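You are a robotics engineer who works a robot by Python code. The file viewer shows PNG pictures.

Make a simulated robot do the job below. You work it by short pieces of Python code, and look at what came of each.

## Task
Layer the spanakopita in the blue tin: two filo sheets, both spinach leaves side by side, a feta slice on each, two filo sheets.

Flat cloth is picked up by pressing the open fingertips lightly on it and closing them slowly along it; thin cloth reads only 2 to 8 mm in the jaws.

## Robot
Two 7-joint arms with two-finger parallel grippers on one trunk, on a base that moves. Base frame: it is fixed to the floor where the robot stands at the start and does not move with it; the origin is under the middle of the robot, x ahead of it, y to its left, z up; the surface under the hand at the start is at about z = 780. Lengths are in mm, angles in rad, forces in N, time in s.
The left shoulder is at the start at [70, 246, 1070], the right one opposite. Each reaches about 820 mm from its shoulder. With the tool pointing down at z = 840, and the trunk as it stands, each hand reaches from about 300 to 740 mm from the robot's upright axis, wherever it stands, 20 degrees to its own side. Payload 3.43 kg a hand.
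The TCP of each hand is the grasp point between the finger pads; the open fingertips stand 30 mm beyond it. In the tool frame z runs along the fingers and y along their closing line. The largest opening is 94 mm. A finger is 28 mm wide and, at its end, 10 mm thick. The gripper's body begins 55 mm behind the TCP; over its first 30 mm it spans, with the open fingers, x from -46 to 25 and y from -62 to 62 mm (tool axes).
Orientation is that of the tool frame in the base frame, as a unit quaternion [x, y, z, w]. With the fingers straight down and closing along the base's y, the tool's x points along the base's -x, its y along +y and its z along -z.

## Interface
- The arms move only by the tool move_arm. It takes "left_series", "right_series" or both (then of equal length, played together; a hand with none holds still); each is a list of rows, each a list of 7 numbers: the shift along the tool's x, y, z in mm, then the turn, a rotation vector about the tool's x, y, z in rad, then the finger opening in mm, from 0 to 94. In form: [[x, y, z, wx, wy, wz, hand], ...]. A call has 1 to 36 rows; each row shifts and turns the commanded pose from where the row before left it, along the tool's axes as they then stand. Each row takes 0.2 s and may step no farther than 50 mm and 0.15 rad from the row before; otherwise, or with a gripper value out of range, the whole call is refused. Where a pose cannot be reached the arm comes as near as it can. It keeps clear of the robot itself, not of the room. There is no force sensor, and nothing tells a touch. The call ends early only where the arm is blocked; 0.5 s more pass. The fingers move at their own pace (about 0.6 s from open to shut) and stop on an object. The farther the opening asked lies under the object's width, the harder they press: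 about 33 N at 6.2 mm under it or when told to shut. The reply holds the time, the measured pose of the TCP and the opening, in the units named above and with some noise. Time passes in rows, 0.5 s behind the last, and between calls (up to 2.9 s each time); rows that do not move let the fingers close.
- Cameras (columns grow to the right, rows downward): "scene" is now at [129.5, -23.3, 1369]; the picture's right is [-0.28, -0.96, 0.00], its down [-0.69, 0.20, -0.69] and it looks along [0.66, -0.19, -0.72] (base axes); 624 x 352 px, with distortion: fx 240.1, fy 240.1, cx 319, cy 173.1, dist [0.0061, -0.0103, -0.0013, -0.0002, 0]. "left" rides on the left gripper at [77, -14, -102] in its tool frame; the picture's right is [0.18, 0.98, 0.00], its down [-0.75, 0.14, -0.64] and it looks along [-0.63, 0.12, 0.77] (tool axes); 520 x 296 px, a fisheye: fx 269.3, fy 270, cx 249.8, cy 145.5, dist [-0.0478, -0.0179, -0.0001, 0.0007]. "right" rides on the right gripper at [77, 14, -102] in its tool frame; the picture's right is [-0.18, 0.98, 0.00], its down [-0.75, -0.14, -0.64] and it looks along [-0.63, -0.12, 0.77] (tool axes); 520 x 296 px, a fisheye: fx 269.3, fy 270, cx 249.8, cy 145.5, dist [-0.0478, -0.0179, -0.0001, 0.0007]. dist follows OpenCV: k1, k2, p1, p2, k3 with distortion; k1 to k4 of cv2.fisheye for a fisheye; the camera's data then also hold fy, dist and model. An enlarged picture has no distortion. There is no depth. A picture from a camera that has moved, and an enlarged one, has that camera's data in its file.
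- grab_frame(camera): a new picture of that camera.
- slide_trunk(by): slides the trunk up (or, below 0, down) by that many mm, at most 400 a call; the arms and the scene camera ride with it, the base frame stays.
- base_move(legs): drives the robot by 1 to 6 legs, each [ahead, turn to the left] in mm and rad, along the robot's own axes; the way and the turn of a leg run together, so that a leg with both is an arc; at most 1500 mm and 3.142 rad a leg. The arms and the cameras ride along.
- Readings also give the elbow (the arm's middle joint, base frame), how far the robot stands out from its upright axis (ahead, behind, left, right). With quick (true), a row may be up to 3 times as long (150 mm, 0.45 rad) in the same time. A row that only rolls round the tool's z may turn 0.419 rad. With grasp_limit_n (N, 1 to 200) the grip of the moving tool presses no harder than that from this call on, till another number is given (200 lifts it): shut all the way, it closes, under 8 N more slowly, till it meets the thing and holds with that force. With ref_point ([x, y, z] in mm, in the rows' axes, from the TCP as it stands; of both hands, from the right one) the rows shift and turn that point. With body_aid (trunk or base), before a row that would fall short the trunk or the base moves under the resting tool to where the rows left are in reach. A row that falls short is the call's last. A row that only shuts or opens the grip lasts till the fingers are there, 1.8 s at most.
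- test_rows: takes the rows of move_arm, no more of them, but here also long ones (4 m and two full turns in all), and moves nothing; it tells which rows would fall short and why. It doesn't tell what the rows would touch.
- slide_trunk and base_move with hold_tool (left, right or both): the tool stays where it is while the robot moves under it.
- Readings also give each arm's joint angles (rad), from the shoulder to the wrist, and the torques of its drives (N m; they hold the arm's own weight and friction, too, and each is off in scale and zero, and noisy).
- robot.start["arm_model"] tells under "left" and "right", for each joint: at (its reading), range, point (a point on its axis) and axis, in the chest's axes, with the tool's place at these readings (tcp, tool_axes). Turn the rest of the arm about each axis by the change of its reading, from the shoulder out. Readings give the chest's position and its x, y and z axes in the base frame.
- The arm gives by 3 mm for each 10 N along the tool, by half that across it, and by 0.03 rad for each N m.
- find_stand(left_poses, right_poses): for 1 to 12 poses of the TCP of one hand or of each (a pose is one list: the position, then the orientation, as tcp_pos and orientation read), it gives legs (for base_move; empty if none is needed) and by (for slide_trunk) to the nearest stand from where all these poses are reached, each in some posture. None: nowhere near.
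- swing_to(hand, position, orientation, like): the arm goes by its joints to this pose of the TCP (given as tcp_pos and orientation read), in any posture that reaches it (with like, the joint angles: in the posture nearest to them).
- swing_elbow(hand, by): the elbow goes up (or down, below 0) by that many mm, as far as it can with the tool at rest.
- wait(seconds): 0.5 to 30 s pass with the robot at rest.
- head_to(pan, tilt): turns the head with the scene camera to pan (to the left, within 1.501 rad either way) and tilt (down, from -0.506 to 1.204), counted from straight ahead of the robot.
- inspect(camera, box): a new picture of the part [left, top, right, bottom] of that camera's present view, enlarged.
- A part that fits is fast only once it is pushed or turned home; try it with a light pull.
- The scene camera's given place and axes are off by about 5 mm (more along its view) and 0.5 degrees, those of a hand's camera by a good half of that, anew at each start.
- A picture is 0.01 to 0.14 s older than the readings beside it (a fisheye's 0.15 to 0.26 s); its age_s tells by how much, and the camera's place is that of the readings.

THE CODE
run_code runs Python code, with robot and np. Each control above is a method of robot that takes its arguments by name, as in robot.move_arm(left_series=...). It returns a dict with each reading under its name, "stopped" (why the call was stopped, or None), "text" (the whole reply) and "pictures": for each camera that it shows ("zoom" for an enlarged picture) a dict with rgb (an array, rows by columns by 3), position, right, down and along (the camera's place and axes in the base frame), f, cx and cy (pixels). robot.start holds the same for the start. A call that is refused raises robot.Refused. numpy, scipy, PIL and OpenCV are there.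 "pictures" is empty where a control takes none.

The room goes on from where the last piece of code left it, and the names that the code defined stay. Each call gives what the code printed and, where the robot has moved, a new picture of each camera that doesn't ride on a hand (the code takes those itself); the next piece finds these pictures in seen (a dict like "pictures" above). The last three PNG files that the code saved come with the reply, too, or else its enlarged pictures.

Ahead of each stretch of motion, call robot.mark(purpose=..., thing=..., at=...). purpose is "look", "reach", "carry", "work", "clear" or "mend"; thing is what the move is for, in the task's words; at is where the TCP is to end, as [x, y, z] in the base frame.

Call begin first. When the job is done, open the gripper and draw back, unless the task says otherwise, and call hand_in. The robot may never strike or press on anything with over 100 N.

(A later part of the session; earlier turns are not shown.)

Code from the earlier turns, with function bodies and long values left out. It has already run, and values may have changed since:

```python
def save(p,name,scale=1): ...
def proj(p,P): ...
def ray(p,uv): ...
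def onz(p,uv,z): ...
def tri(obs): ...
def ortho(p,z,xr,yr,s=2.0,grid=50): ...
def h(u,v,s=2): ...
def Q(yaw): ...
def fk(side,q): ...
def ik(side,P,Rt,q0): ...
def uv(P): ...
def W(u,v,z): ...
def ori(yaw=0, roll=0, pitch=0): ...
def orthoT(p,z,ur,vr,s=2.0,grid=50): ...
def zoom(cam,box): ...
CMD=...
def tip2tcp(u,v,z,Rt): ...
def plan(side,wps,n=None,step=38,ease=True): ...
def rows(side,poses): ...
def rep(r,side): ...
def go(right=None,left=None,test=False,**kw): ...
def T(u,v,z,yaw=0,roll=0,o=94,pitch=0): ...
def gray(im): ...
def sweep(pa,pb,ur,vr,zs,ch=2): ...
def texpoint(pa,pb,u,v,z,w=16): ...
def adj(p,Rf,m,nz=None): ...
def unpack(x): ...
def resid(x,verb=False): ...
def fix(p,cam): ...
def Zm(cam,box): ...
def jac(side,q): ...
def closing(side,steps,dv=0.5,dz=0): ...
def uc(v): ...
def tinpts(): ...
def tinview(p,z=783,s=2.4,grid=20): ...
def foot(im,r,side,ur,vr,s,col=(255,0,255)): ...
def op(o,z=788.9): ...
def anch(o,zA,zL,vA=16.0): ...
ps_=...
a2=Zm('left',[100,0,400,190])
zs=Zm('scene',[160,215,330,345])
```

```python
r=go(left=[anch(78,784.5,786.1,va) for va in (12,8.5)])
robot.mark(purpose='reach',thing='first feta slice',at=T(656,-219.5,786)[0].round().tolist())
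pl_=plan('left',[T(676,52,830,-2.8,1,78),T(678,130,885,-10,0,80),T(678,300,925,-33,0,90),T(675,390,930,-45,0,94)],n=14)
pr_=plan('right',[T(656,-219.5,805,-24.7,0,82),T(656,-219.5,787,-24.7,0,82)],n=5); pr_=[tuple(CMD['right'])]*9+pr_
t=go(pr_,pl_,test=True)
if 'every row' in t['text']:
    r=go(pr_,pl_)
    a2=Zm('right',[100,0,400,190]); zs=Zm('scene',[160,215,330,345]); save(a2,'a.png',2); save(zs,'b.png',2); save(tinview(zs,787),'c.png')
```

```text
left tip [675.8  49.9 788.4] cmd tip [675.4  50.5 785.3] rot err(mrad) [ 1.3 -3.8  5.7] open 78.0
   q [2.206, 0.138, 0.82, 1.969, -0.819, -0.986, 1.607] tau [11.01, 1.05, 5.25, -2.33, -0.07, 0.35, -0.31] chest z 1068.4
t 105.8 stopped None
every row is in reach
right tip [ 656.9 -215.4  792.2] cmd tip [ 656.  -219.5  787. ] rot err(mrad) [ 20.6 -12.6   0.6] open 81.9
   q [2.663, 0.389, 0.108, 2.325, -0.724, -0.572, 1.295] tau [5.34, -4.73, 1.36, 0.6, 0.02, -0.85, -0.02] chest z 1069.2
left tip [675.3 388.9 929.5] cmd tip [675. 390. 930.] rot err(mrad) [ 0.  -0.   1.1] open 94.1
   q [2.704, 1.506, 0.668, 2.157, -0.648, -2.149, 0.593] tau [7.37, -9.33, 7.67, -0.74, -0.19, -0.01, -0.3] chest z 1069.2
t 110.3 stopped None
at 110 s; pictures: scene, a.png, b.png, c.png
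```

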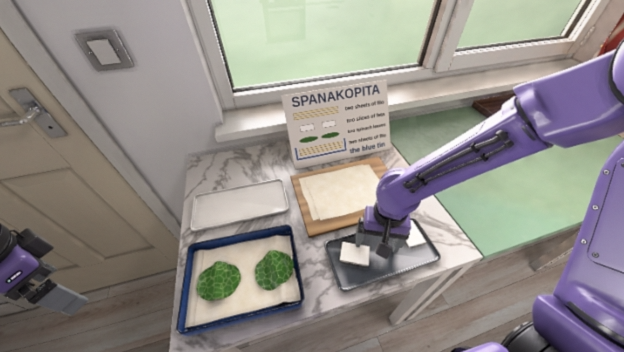

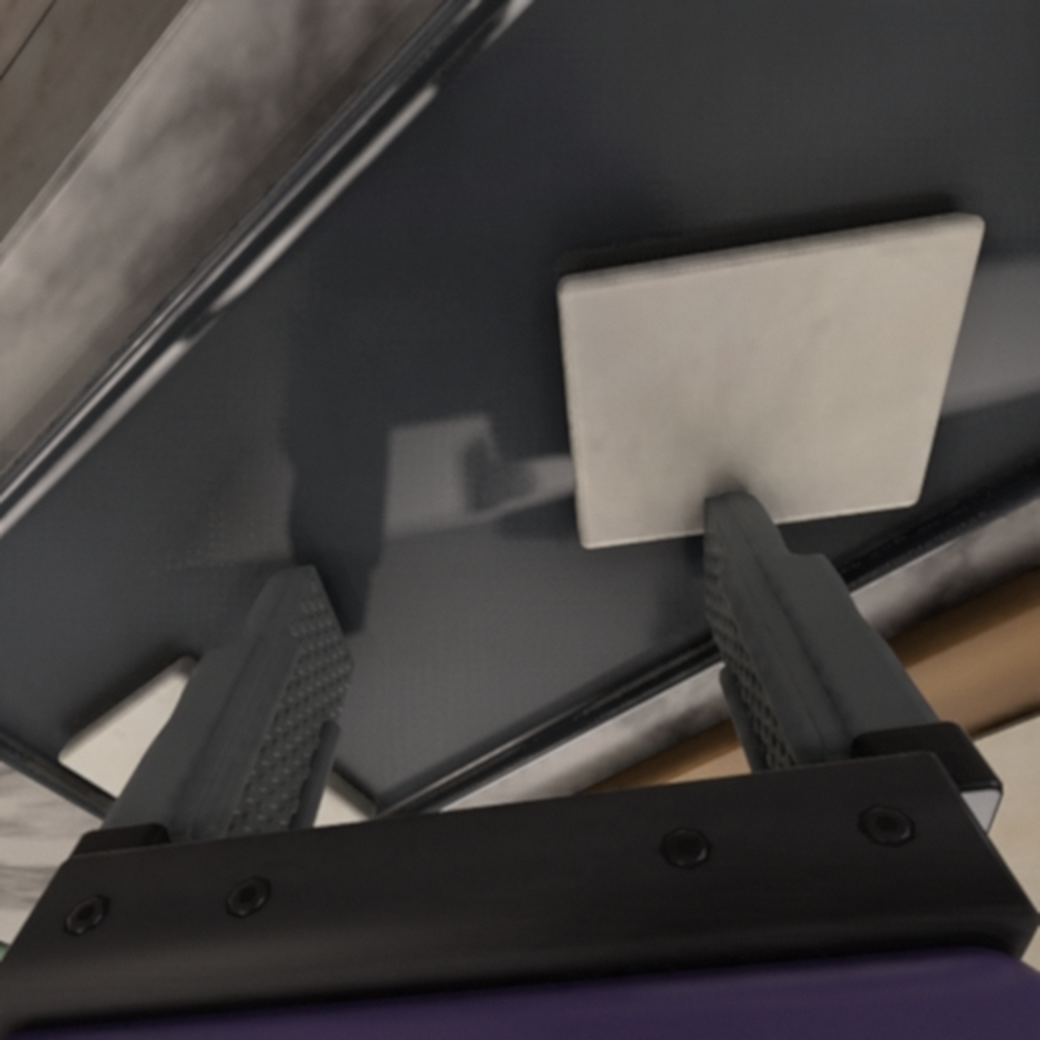

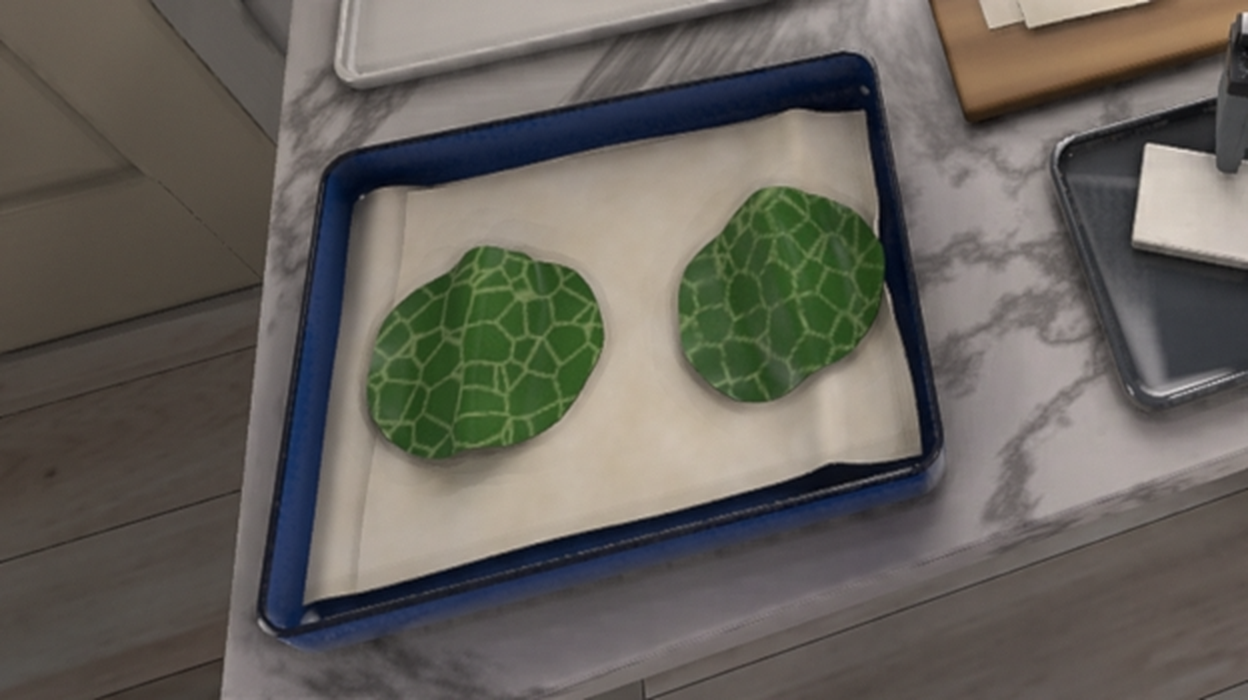

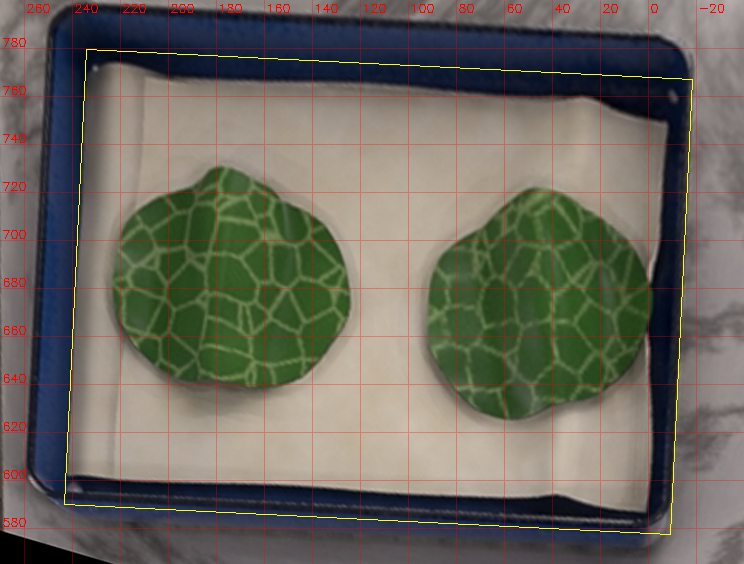

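```python
robot.mark(purpose='mend',thing='first feta slice',at=T(656,-219.5,815)[0].round().tolist())
print(r['text'])
r=go(plan('right',[T(656,-217,816,-24.7,0,82)],n=2))
a2=Zm('right',[100,0,440,190]); zs=Zm('scene',[318,210,448,300]); save(a2,'a.png',2); save(zs,'b.png',2)
ur,vr=(570,720),(-380,-80)
save(np.vstack([foot(orthoT(p,792,ur,vr,3.5,20),r,'right',ur,vr,3.5) for p in (a2,zs)]),'c.png')
```

```text
time: 110.3
left_tcp_pos: [734.9, 259.3, 959.5]
left_orientation: [0.465, 0.885, 0.0, 0.0]
left_opening: 94.1
left_joint angles: [2.704, 1.506, 0.668, 2.157, -0.648, -2.149, 0.593]
left_joint torques: [7.37, -9.33, 7.67, -0.74, -0.19, -0.01, -0.3]
left_elbow: [491.5, 477.3, 1093.5]
right_tcp_pos: [606.2, -332.0, 822.2]
right_orientation: [0.302, 0.953, 0.011, 0.005]
right_opening: 81.9
right_joint angles: [2.663, 0.389, 0.108, 2.325, -0.724, -0.572, 1.295]
right_joint torques: [5.34, -4.73, 1.36, 0.6, 0.02, -0.85, -0.02]
right_elbow: [437.7, -416.8, 1292.6]
left joints allow a turn about the tool's z of: [3.491, -2.443]
right joints allow a turn about the tool's z of: [2.967, -4.887]
trunk travel left (down, up): [-650.0, 190.0]
robot x, y, heading: [289.7, -28.8, -0.181]
stands out: [443.0, 272.0, 603.0, 419.0]
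chest position: [285.4, -24.5, 1069.2]
chest axes: [[0.9831, -0.1832, 0.0012], [0.1832, 0.9831, -0.0007], [-0.0011, 0.0009, 1.0]]
head pan, tilt: [-0.284, 0.81]
right tip [ 656.4 -214.3  815.7] cmd tip [ 656. -217.  816.] rot err(mrad) [0.2 2.  0.6] open 81.9
   q [2.738, 0.389, 0.131, 2.337, -0.639, -0.672, 1.297] tau [10.97, -3.27, 3.26, -3.55, 0.25, -0.22, -0.07] chest z 1067.7
t 111.2 stopped None
at 111 s; pictures: scene, a.png, b.png, c.png
```

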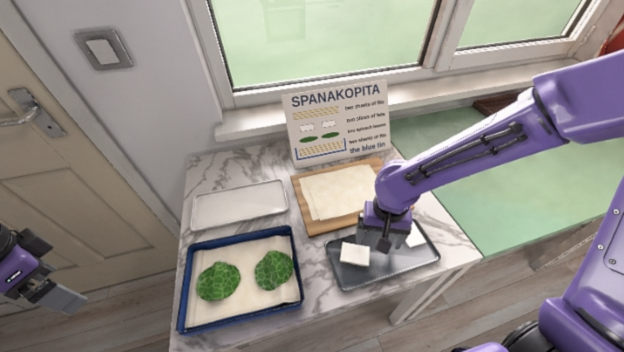

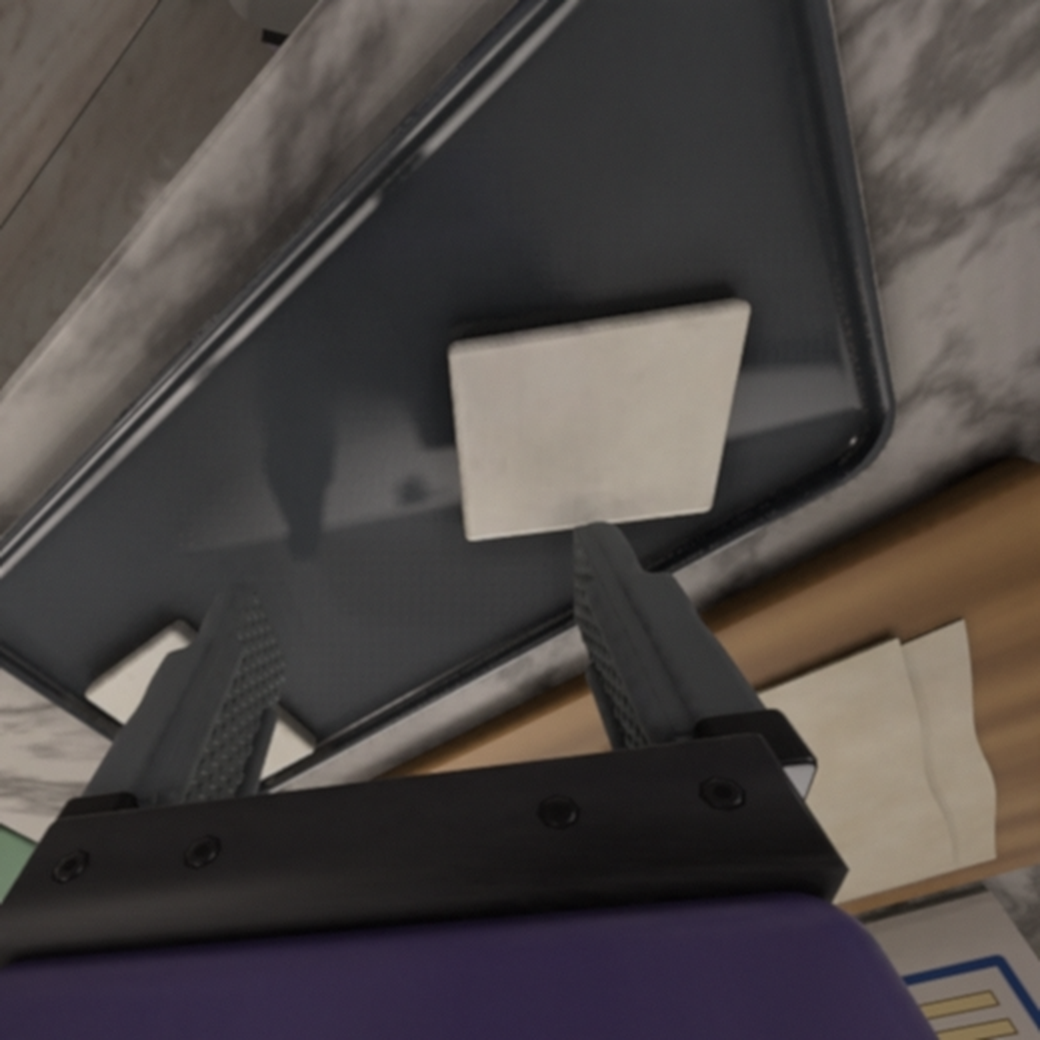

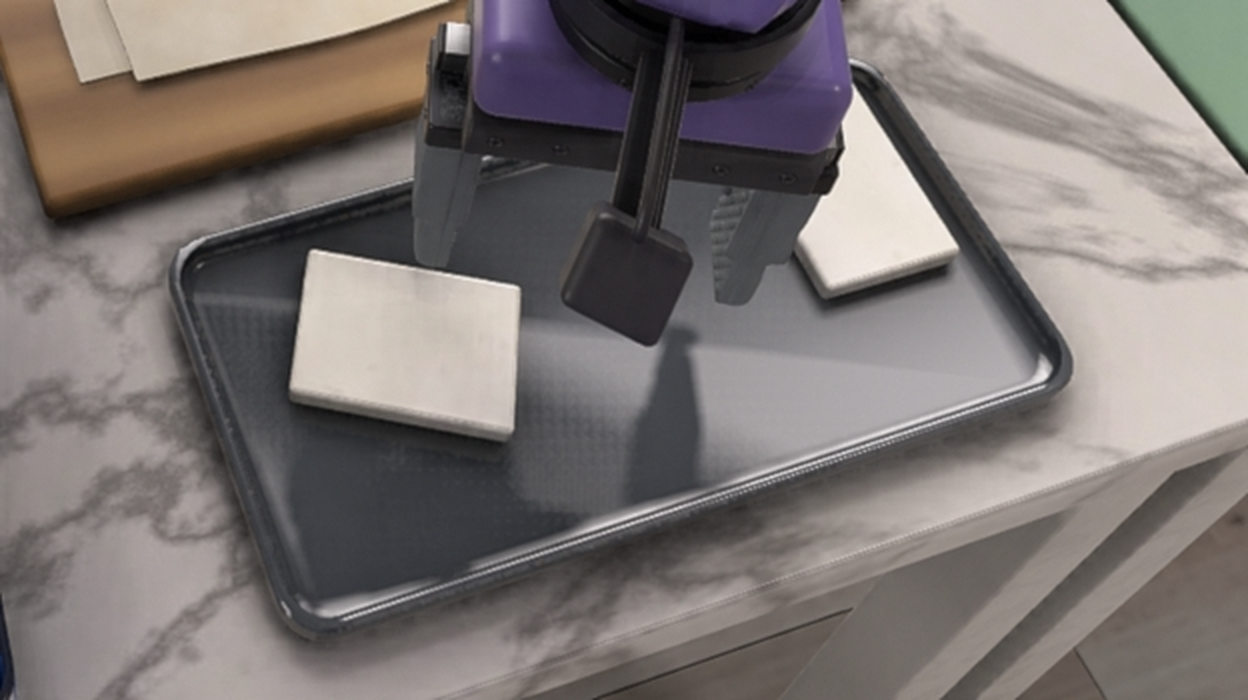

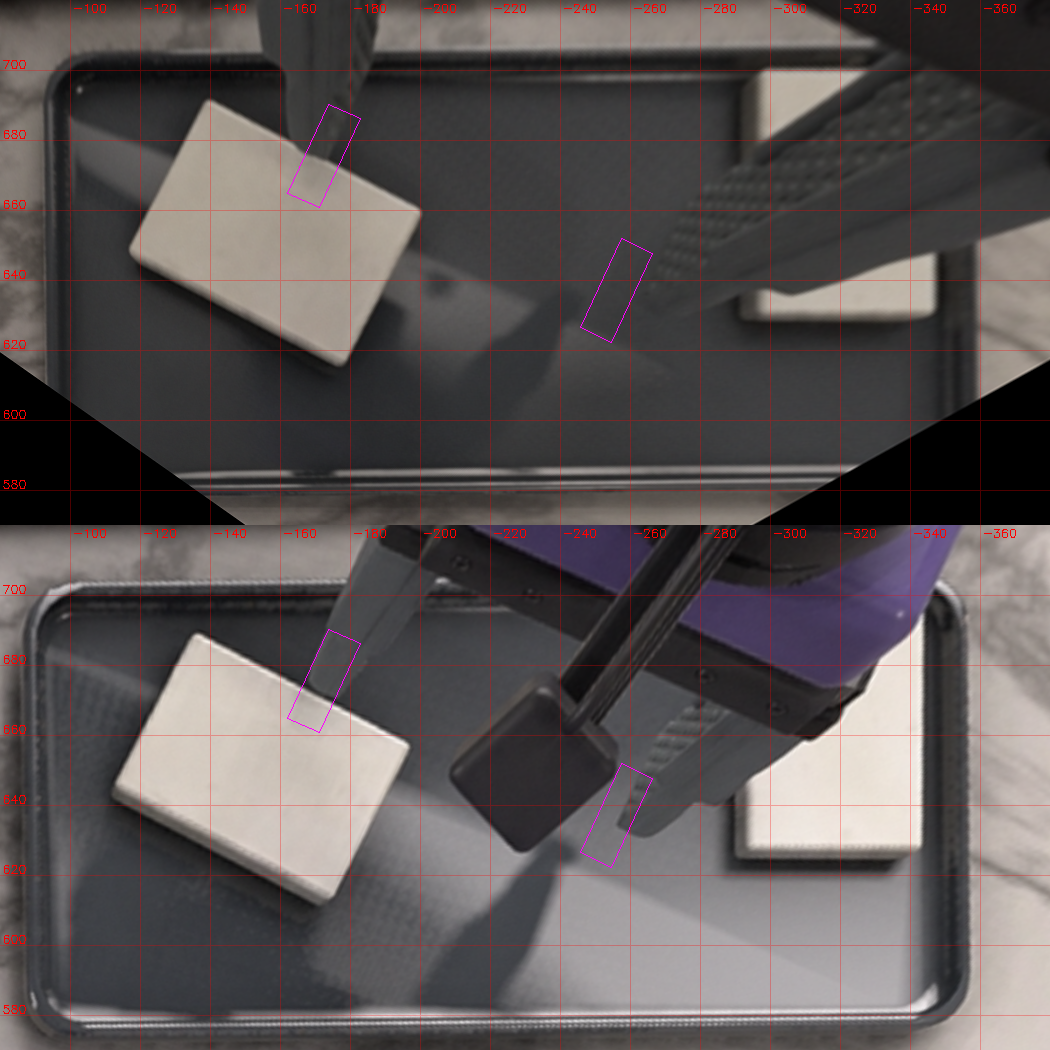

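```python
robot.mark(purpose='reach',thing='first feta slice',at=T(650,-161,786)[0].round().tolist())
r=go(plan('right',[T(651,-167,812,-26.5,0,88),T(650.3,-160.7,800,-26.7,0,88)],n=4))
a2=Zm('right',[100,0,440,190]); zs=Zm('scene',[318,210,448,300]); save(a2,'a.png',2)
ur,vr=(590,720),(-240,-80)
save(np.hstack([foot(orthoT(p,791,ur,vr,3.8,20),r,'right',ur,vr,3.8) for p in (a2,zs)]),'c.png')
```

```text
right tip [ 652.3 -158.6  797.2] cmd tip [ 650.3 -160.7  800. ] rot err(mrad) [ 0.3  2.  -4.4] open 88.1
   q [2.63, 0.222, 0.279, 2.323, -0.614, -0.555, 1.452] tau [11.63, -1.11, 2.43, -3.34, 0.04, -0.05, -0.06] chest z 1069.6
t 112.4 stopped None
at 112 s; pictures: scene, a.png, c.png
```

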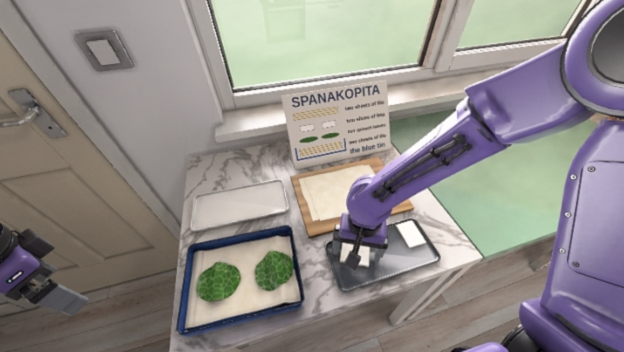

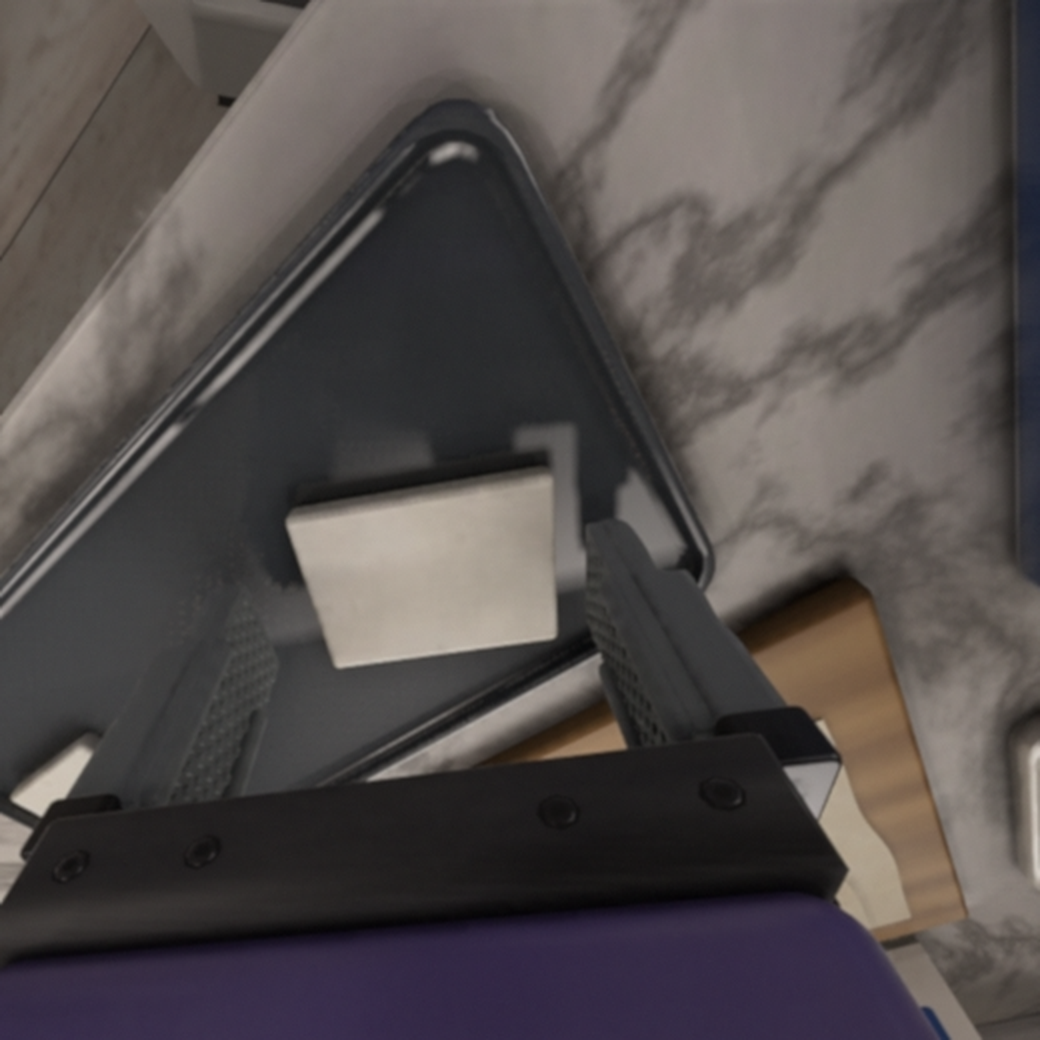

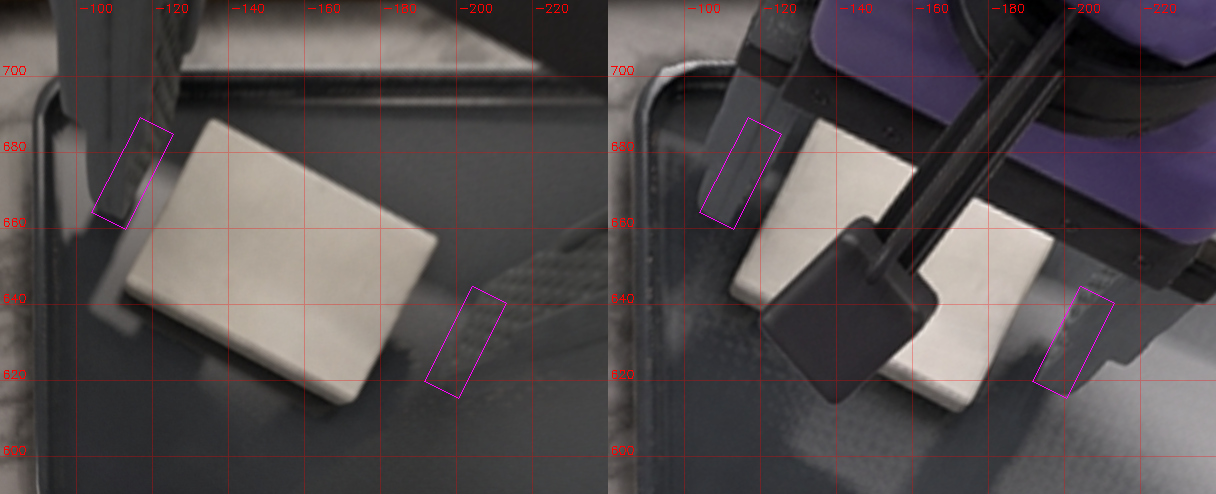

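```python
r=go([T(651.3,-158,795,-26.7,0,88),T(651.3,-157.5,790,-26.7,0,88),T(651.3,-157.5,787.5,-26.7,0,88)])
a2=Zm('right',[140,0,380,190]); save(a2,'a.png',2)
P=uv(np.array(r['right_tcp_pos']))
if P[2]<818.5:
    r=go([T(651.3,-157.5,787.5,-26.7,0,0)],grasp_limit_n=6)
    b=Zm('right',[140,0,380,190]); save(b,'b.png',2)
```

```text
right tip [ 652.4 -157.3  785.2] cmd tip [ 651.3 -157.5  787.5] rot err(mrad) [ 2.3  1.7 -4.4] open 88.1
   q [2.592, 0.192, 0.276, 2.311, -0.634, -0.511, 1.454] tau [12.03, -1.48, 1.95, -2.79, 0.04, -0.05, 0.0] chest z 1069.6
t 113.3 stopped None
right tip [ 652.7 -157.1  785.1] cmd tip [ 651.3 -157.5  787.5] rot err(mrad) [ 0.3  2.  -4.4] open 69.4
   q [2.59, 0.19, 0.278, 2.309, -0.634, -0.511, 1.454] tau [12.19, -0.89, 2.42, -2.57, 0.11, -0.1, 0.04] chest z 1069.6
t 114.8 stopped None
at 115 s; pictures: scene, a.png, b.png
```

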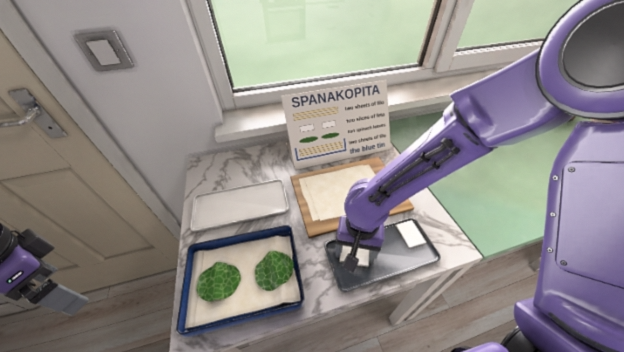

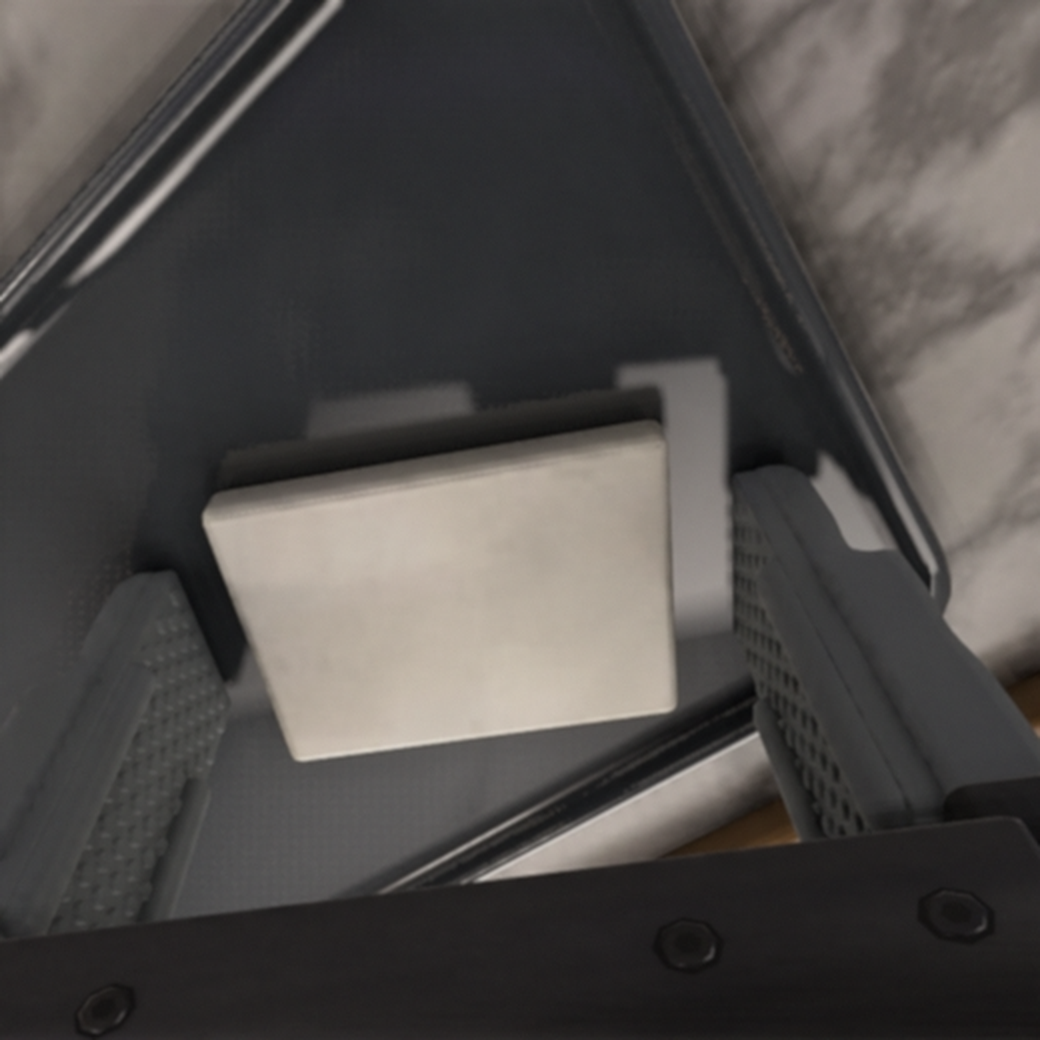

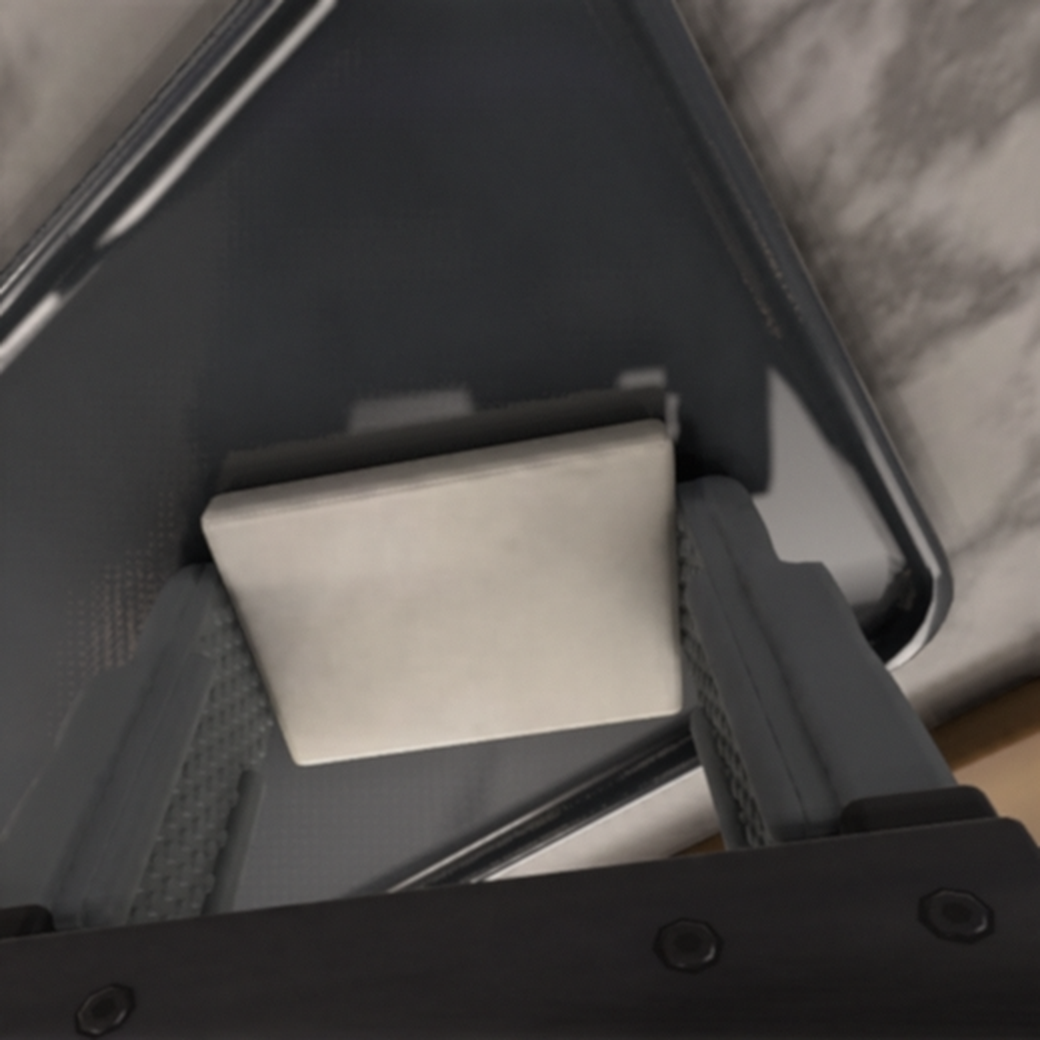

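```python
ps_=plan('right',[T(652,-153,820,-25,0,0),T(660,-80,850,-17,0,0),T(669,25,848,-7,0,0),T(670,48.5,815,-5,0,0)],n=11)
ps_+=[T(670,48.5,z,-5,0,0) for z in (807,800,795)]
robot.mark(purpose='carry',thing='first feta slice',at=T(670,48.5,791)[0].round().tolist())
r=go(ps_)
a2=Zm('right',[120,0,420,190]); zs=Zm('scene',[160,215,330,345]); save(a2,'a.png',2); save(zs,'b.png',2); save(tinview(a2,789),'c.png')
```

```text
right tip [671.3  48.1 794.9] cmd tip [670.   48.5 795. ] rot err(mrad) [ 6.   0.3 -0.3] open 69.3
   q [2.382, -0.155, 0.728, 1.883, -0.436, -0.78, 1.466] tau [14.08, 3.92, 3.5, -3.95, 0.13, 0.0, 0.1] chest z 1071.7
t 118.2 stopped None
at 118 s; pictures: scene, a.png, b.png, c.png
```

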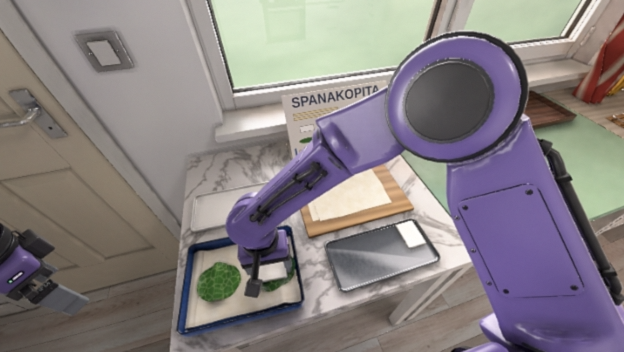

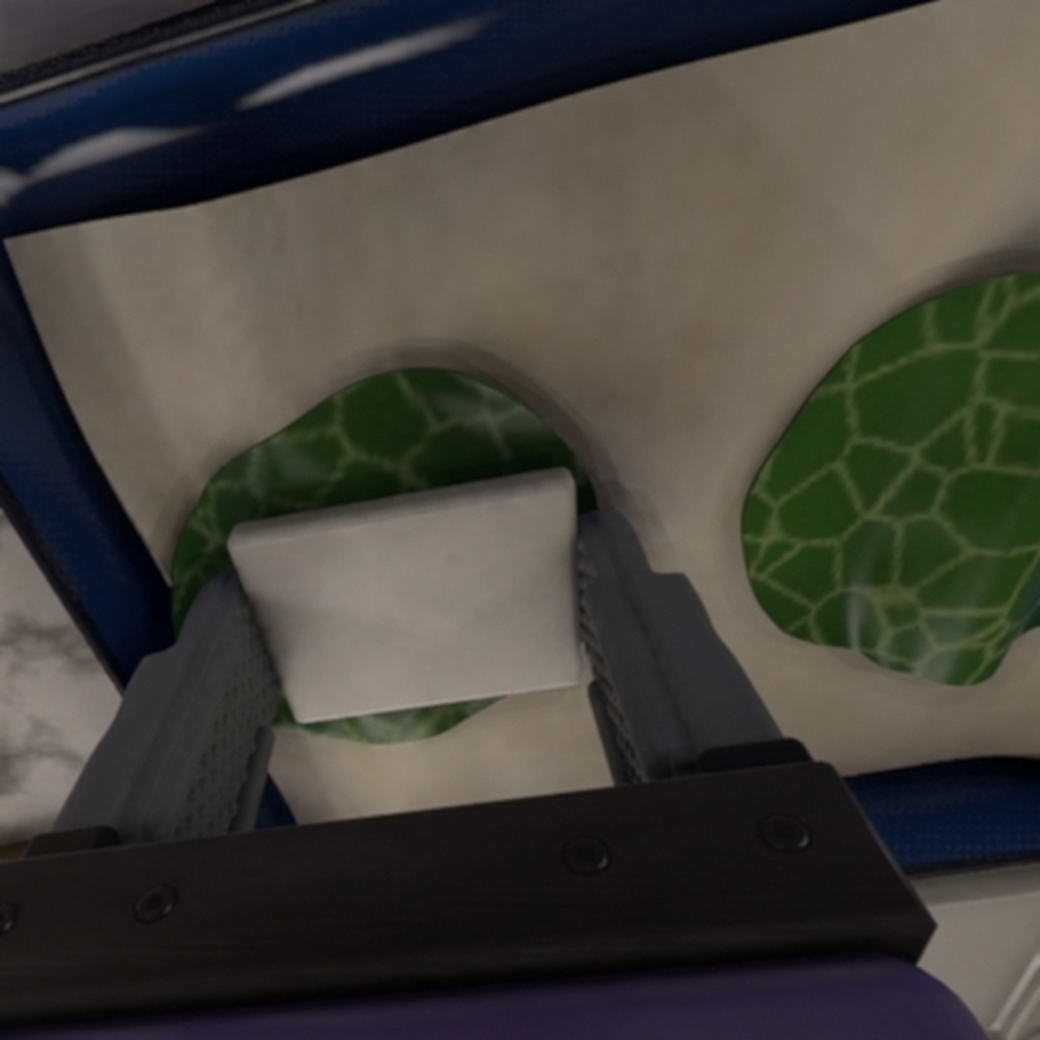

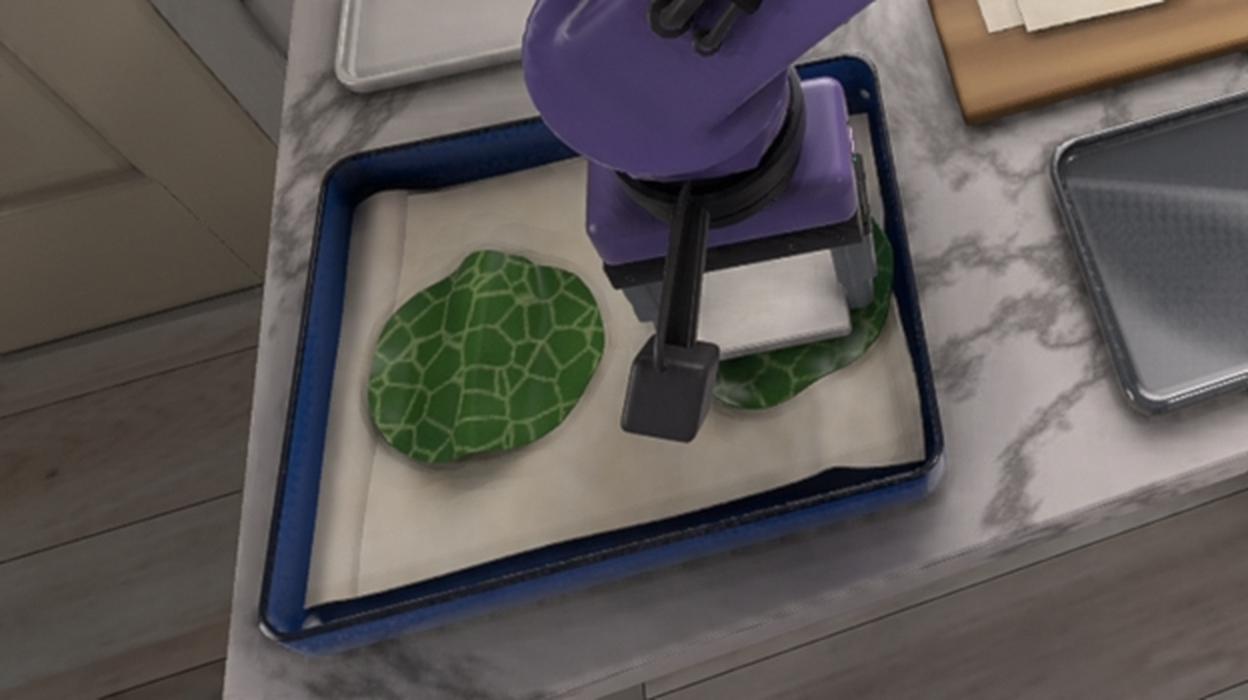

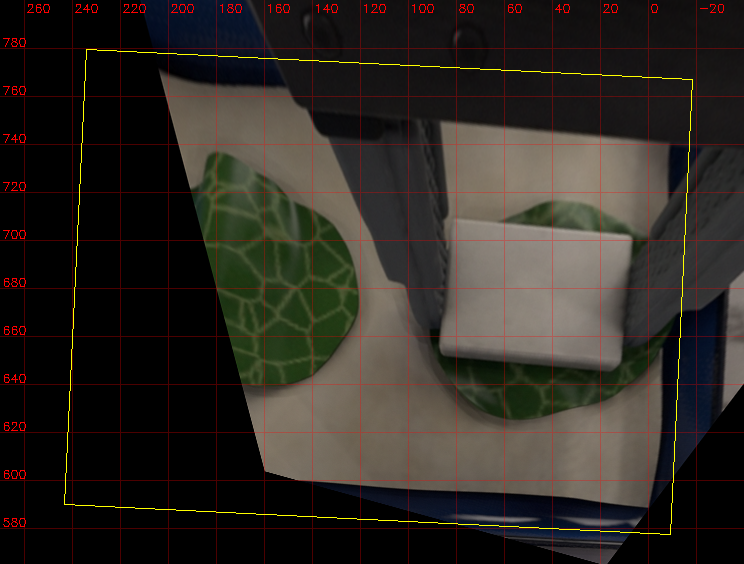

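```python
r=go([T(670,49,792.5,-5,0,0),T(670,49,791,-5,0,0)])
a2=Zm('right',[120,0,420,190]); save(a2,'a.png',2)
```

```text
right tip [671.1  48.7 790.5] cmd tip [670.  49. 791.] rot err(mrad) [ 4.   0.2 -0.3] open 69.3
   q [2.374, -0.161, 0.723, 1.878, -0.44, -0.773, 1.464] tau [13.13, 3.55, 3.27, -4.32, 0.18, -0.13, 0.06] chest z 1071.7
t 119.2 stopped None
at 119 s; pictures: scene, a.png
```

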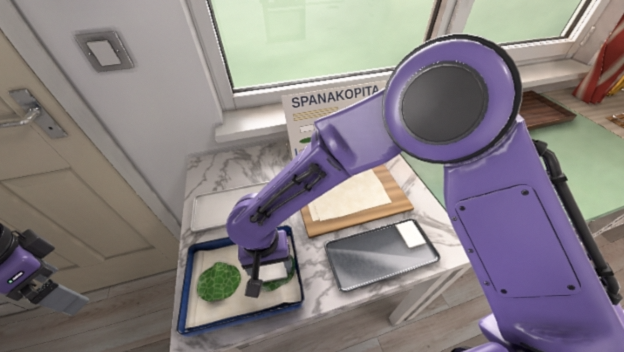

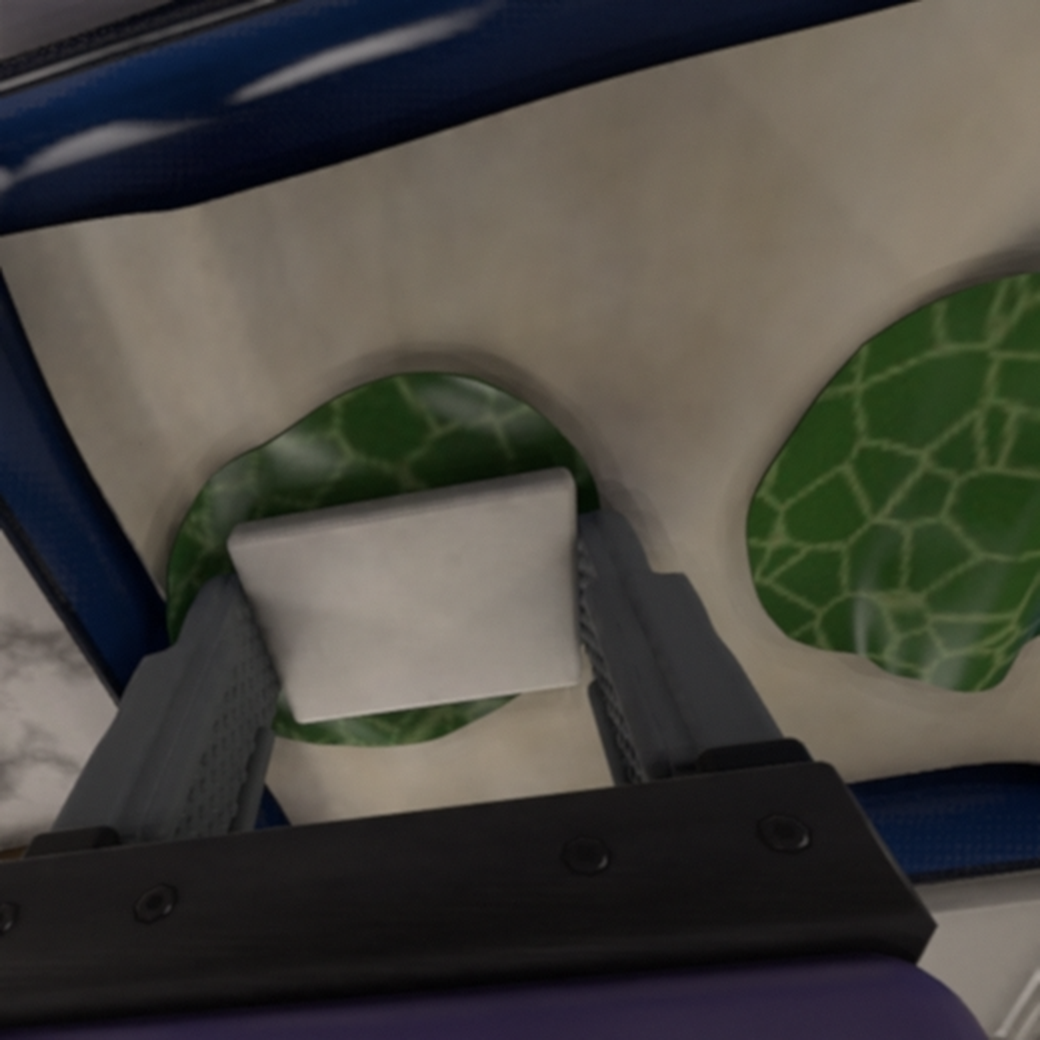

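```python
robot.mark(purpose='clear',thing='first feta slice',at=T(670,49,840)[0].round().tolist())
r=go([T(670,50,791,-5,0,80)])
ps_=plan('right',[T(670,50,828,-5,0,80),T(668,-30,862,-4,0,76),T(664,-230,850,-1,0,56),T(662,-308,822,0,0,50),T(662,-310,803,0,0,50)],n=14)
robot.mark(purpose='reach',thing='second feta slice',at=T(662,-310,792)[0].round().tolist())
r=go(ps_)
a2=Zm('right',[120,0,400,190]); zs=Zm('scene',[160,215,330,345]); save(a2,'a.png',2); save(zs,'b.png',2)
zc=Zm('scene',[370,205,450,270])
ur,vr=(600,720),(-380,-240)
save(np.hstack([foot(orthoT(p,791.5,ur,vr,4.4,10),r,'right',ur,vr,4.4) for p in (a2,zc)]),'c.png')
```

```text
right tip [670.8  49.6 791.7] cmd tip [670.  50. 791.] rot err(mrad) [ 4.   0.2 -0.3] open 80.6
   q [2.372, -0.164, 0.724, 1.874, -0.438, -0.777, 1.464] tau [13.76, 3.78, 3.32, -4.11, 0.1, -0.07, 0.02] chest z 1071.7
t 119.9 stopped None
right tip [ 662.7 -312.4  802.1] cmd tip [ 662. -310.  803.] rot err(mrad) [ 4.2 -1.6  1. ] open 50.2
   q [2.829, 0.799, -0.093, 2.26, -0.925, -0.911, 0.85] tau [10.41, -8.86, 4.33, -2.19, 0.07, -0.1, 0.07] chest z 1069.6
t 123.2 stopped None
at 123 s; pictures: scene, a.png, b.png, c.png
```

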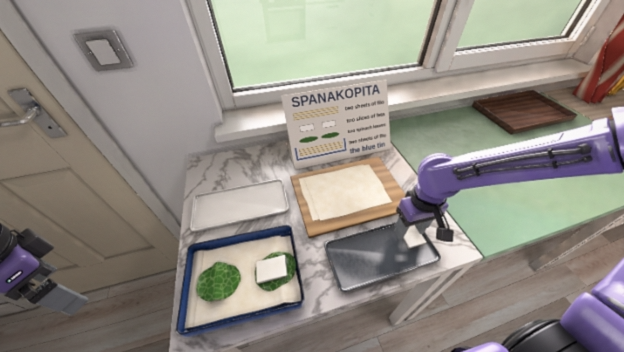

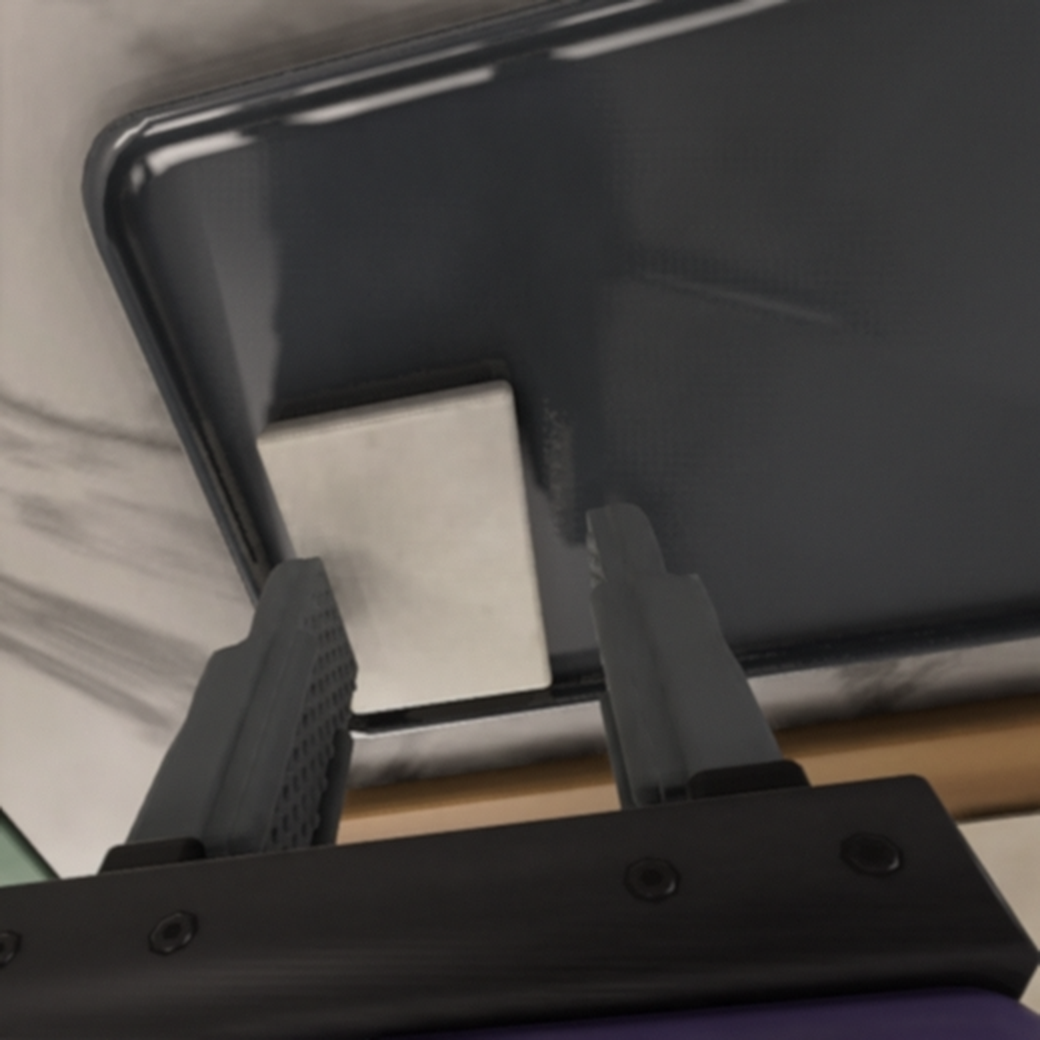

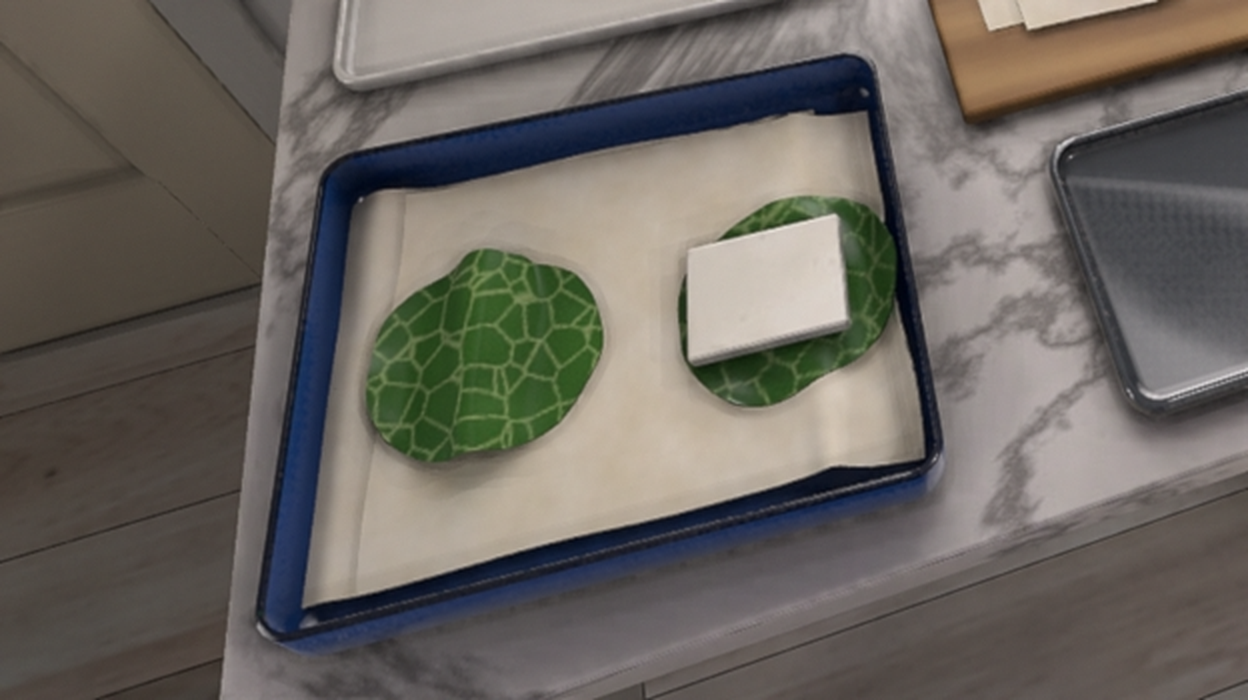

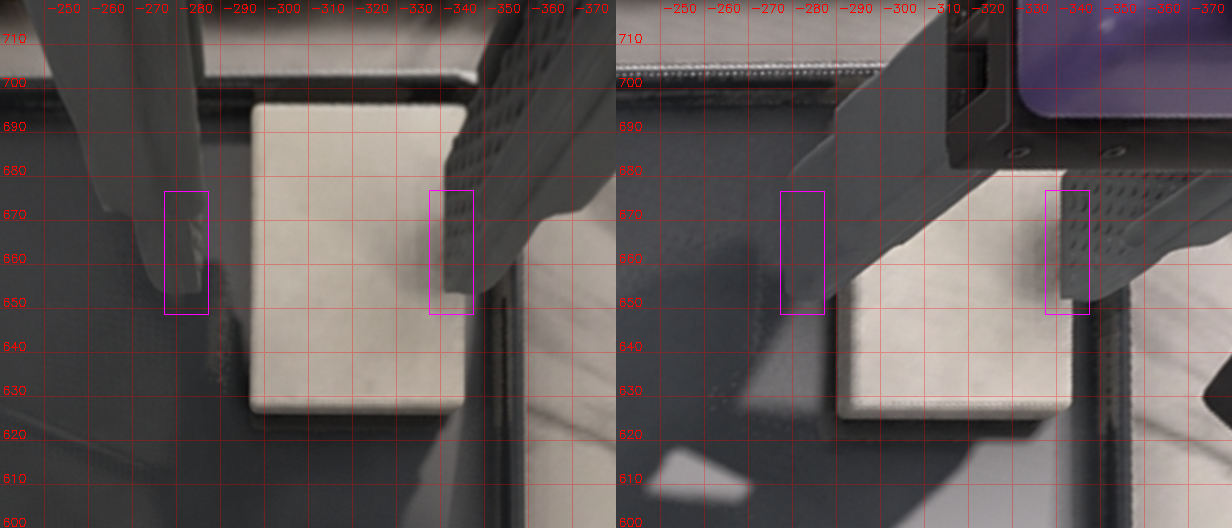

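```python
robot.mark(purpose='work',thing='second feta slice',at=T(657,-282,791)[0].round().tolist())
ps_=[T(661.5,-305,797,0,0,50),T(661.5,-304,792.5,0,0,50),T(661.5,-304,790.7,0,0,50)]+[T(661.5-d*0.2,-304+d,790.7,0,0,50) for d in (4,10,17,22)]
r=go(ps_)
a2=Zm('right',[120,0,400,190]); save(a2,'a.png',2)
zc=Zm('scene',[360,205,450,275])
ur,vr=(600,720),(-370,-230)
save(np.hstack([foot(orthoT(p,791.5,ur,vr,4.4,10),r,'right',ur,vr,4.4) for p in (a2,zc)]),'c.png')
```

```text
right tip [ 657.5 -283.1  793.6] cmd tip [ 657.1 -282.   790.7] rot err(mrad) [-13.8  -3.3   3. ] open 51.0
   q [2.73, 0.728, 0.003, 2.295, -0.983, -0.846, 0.967] tau [7.39, -5.78, 3.8, 0.7, 1.04, 0.76, 0.09] chest z 1070.8
t 124.9 stopped None
at 125 s; pictures: scene, a.png, c.png
```

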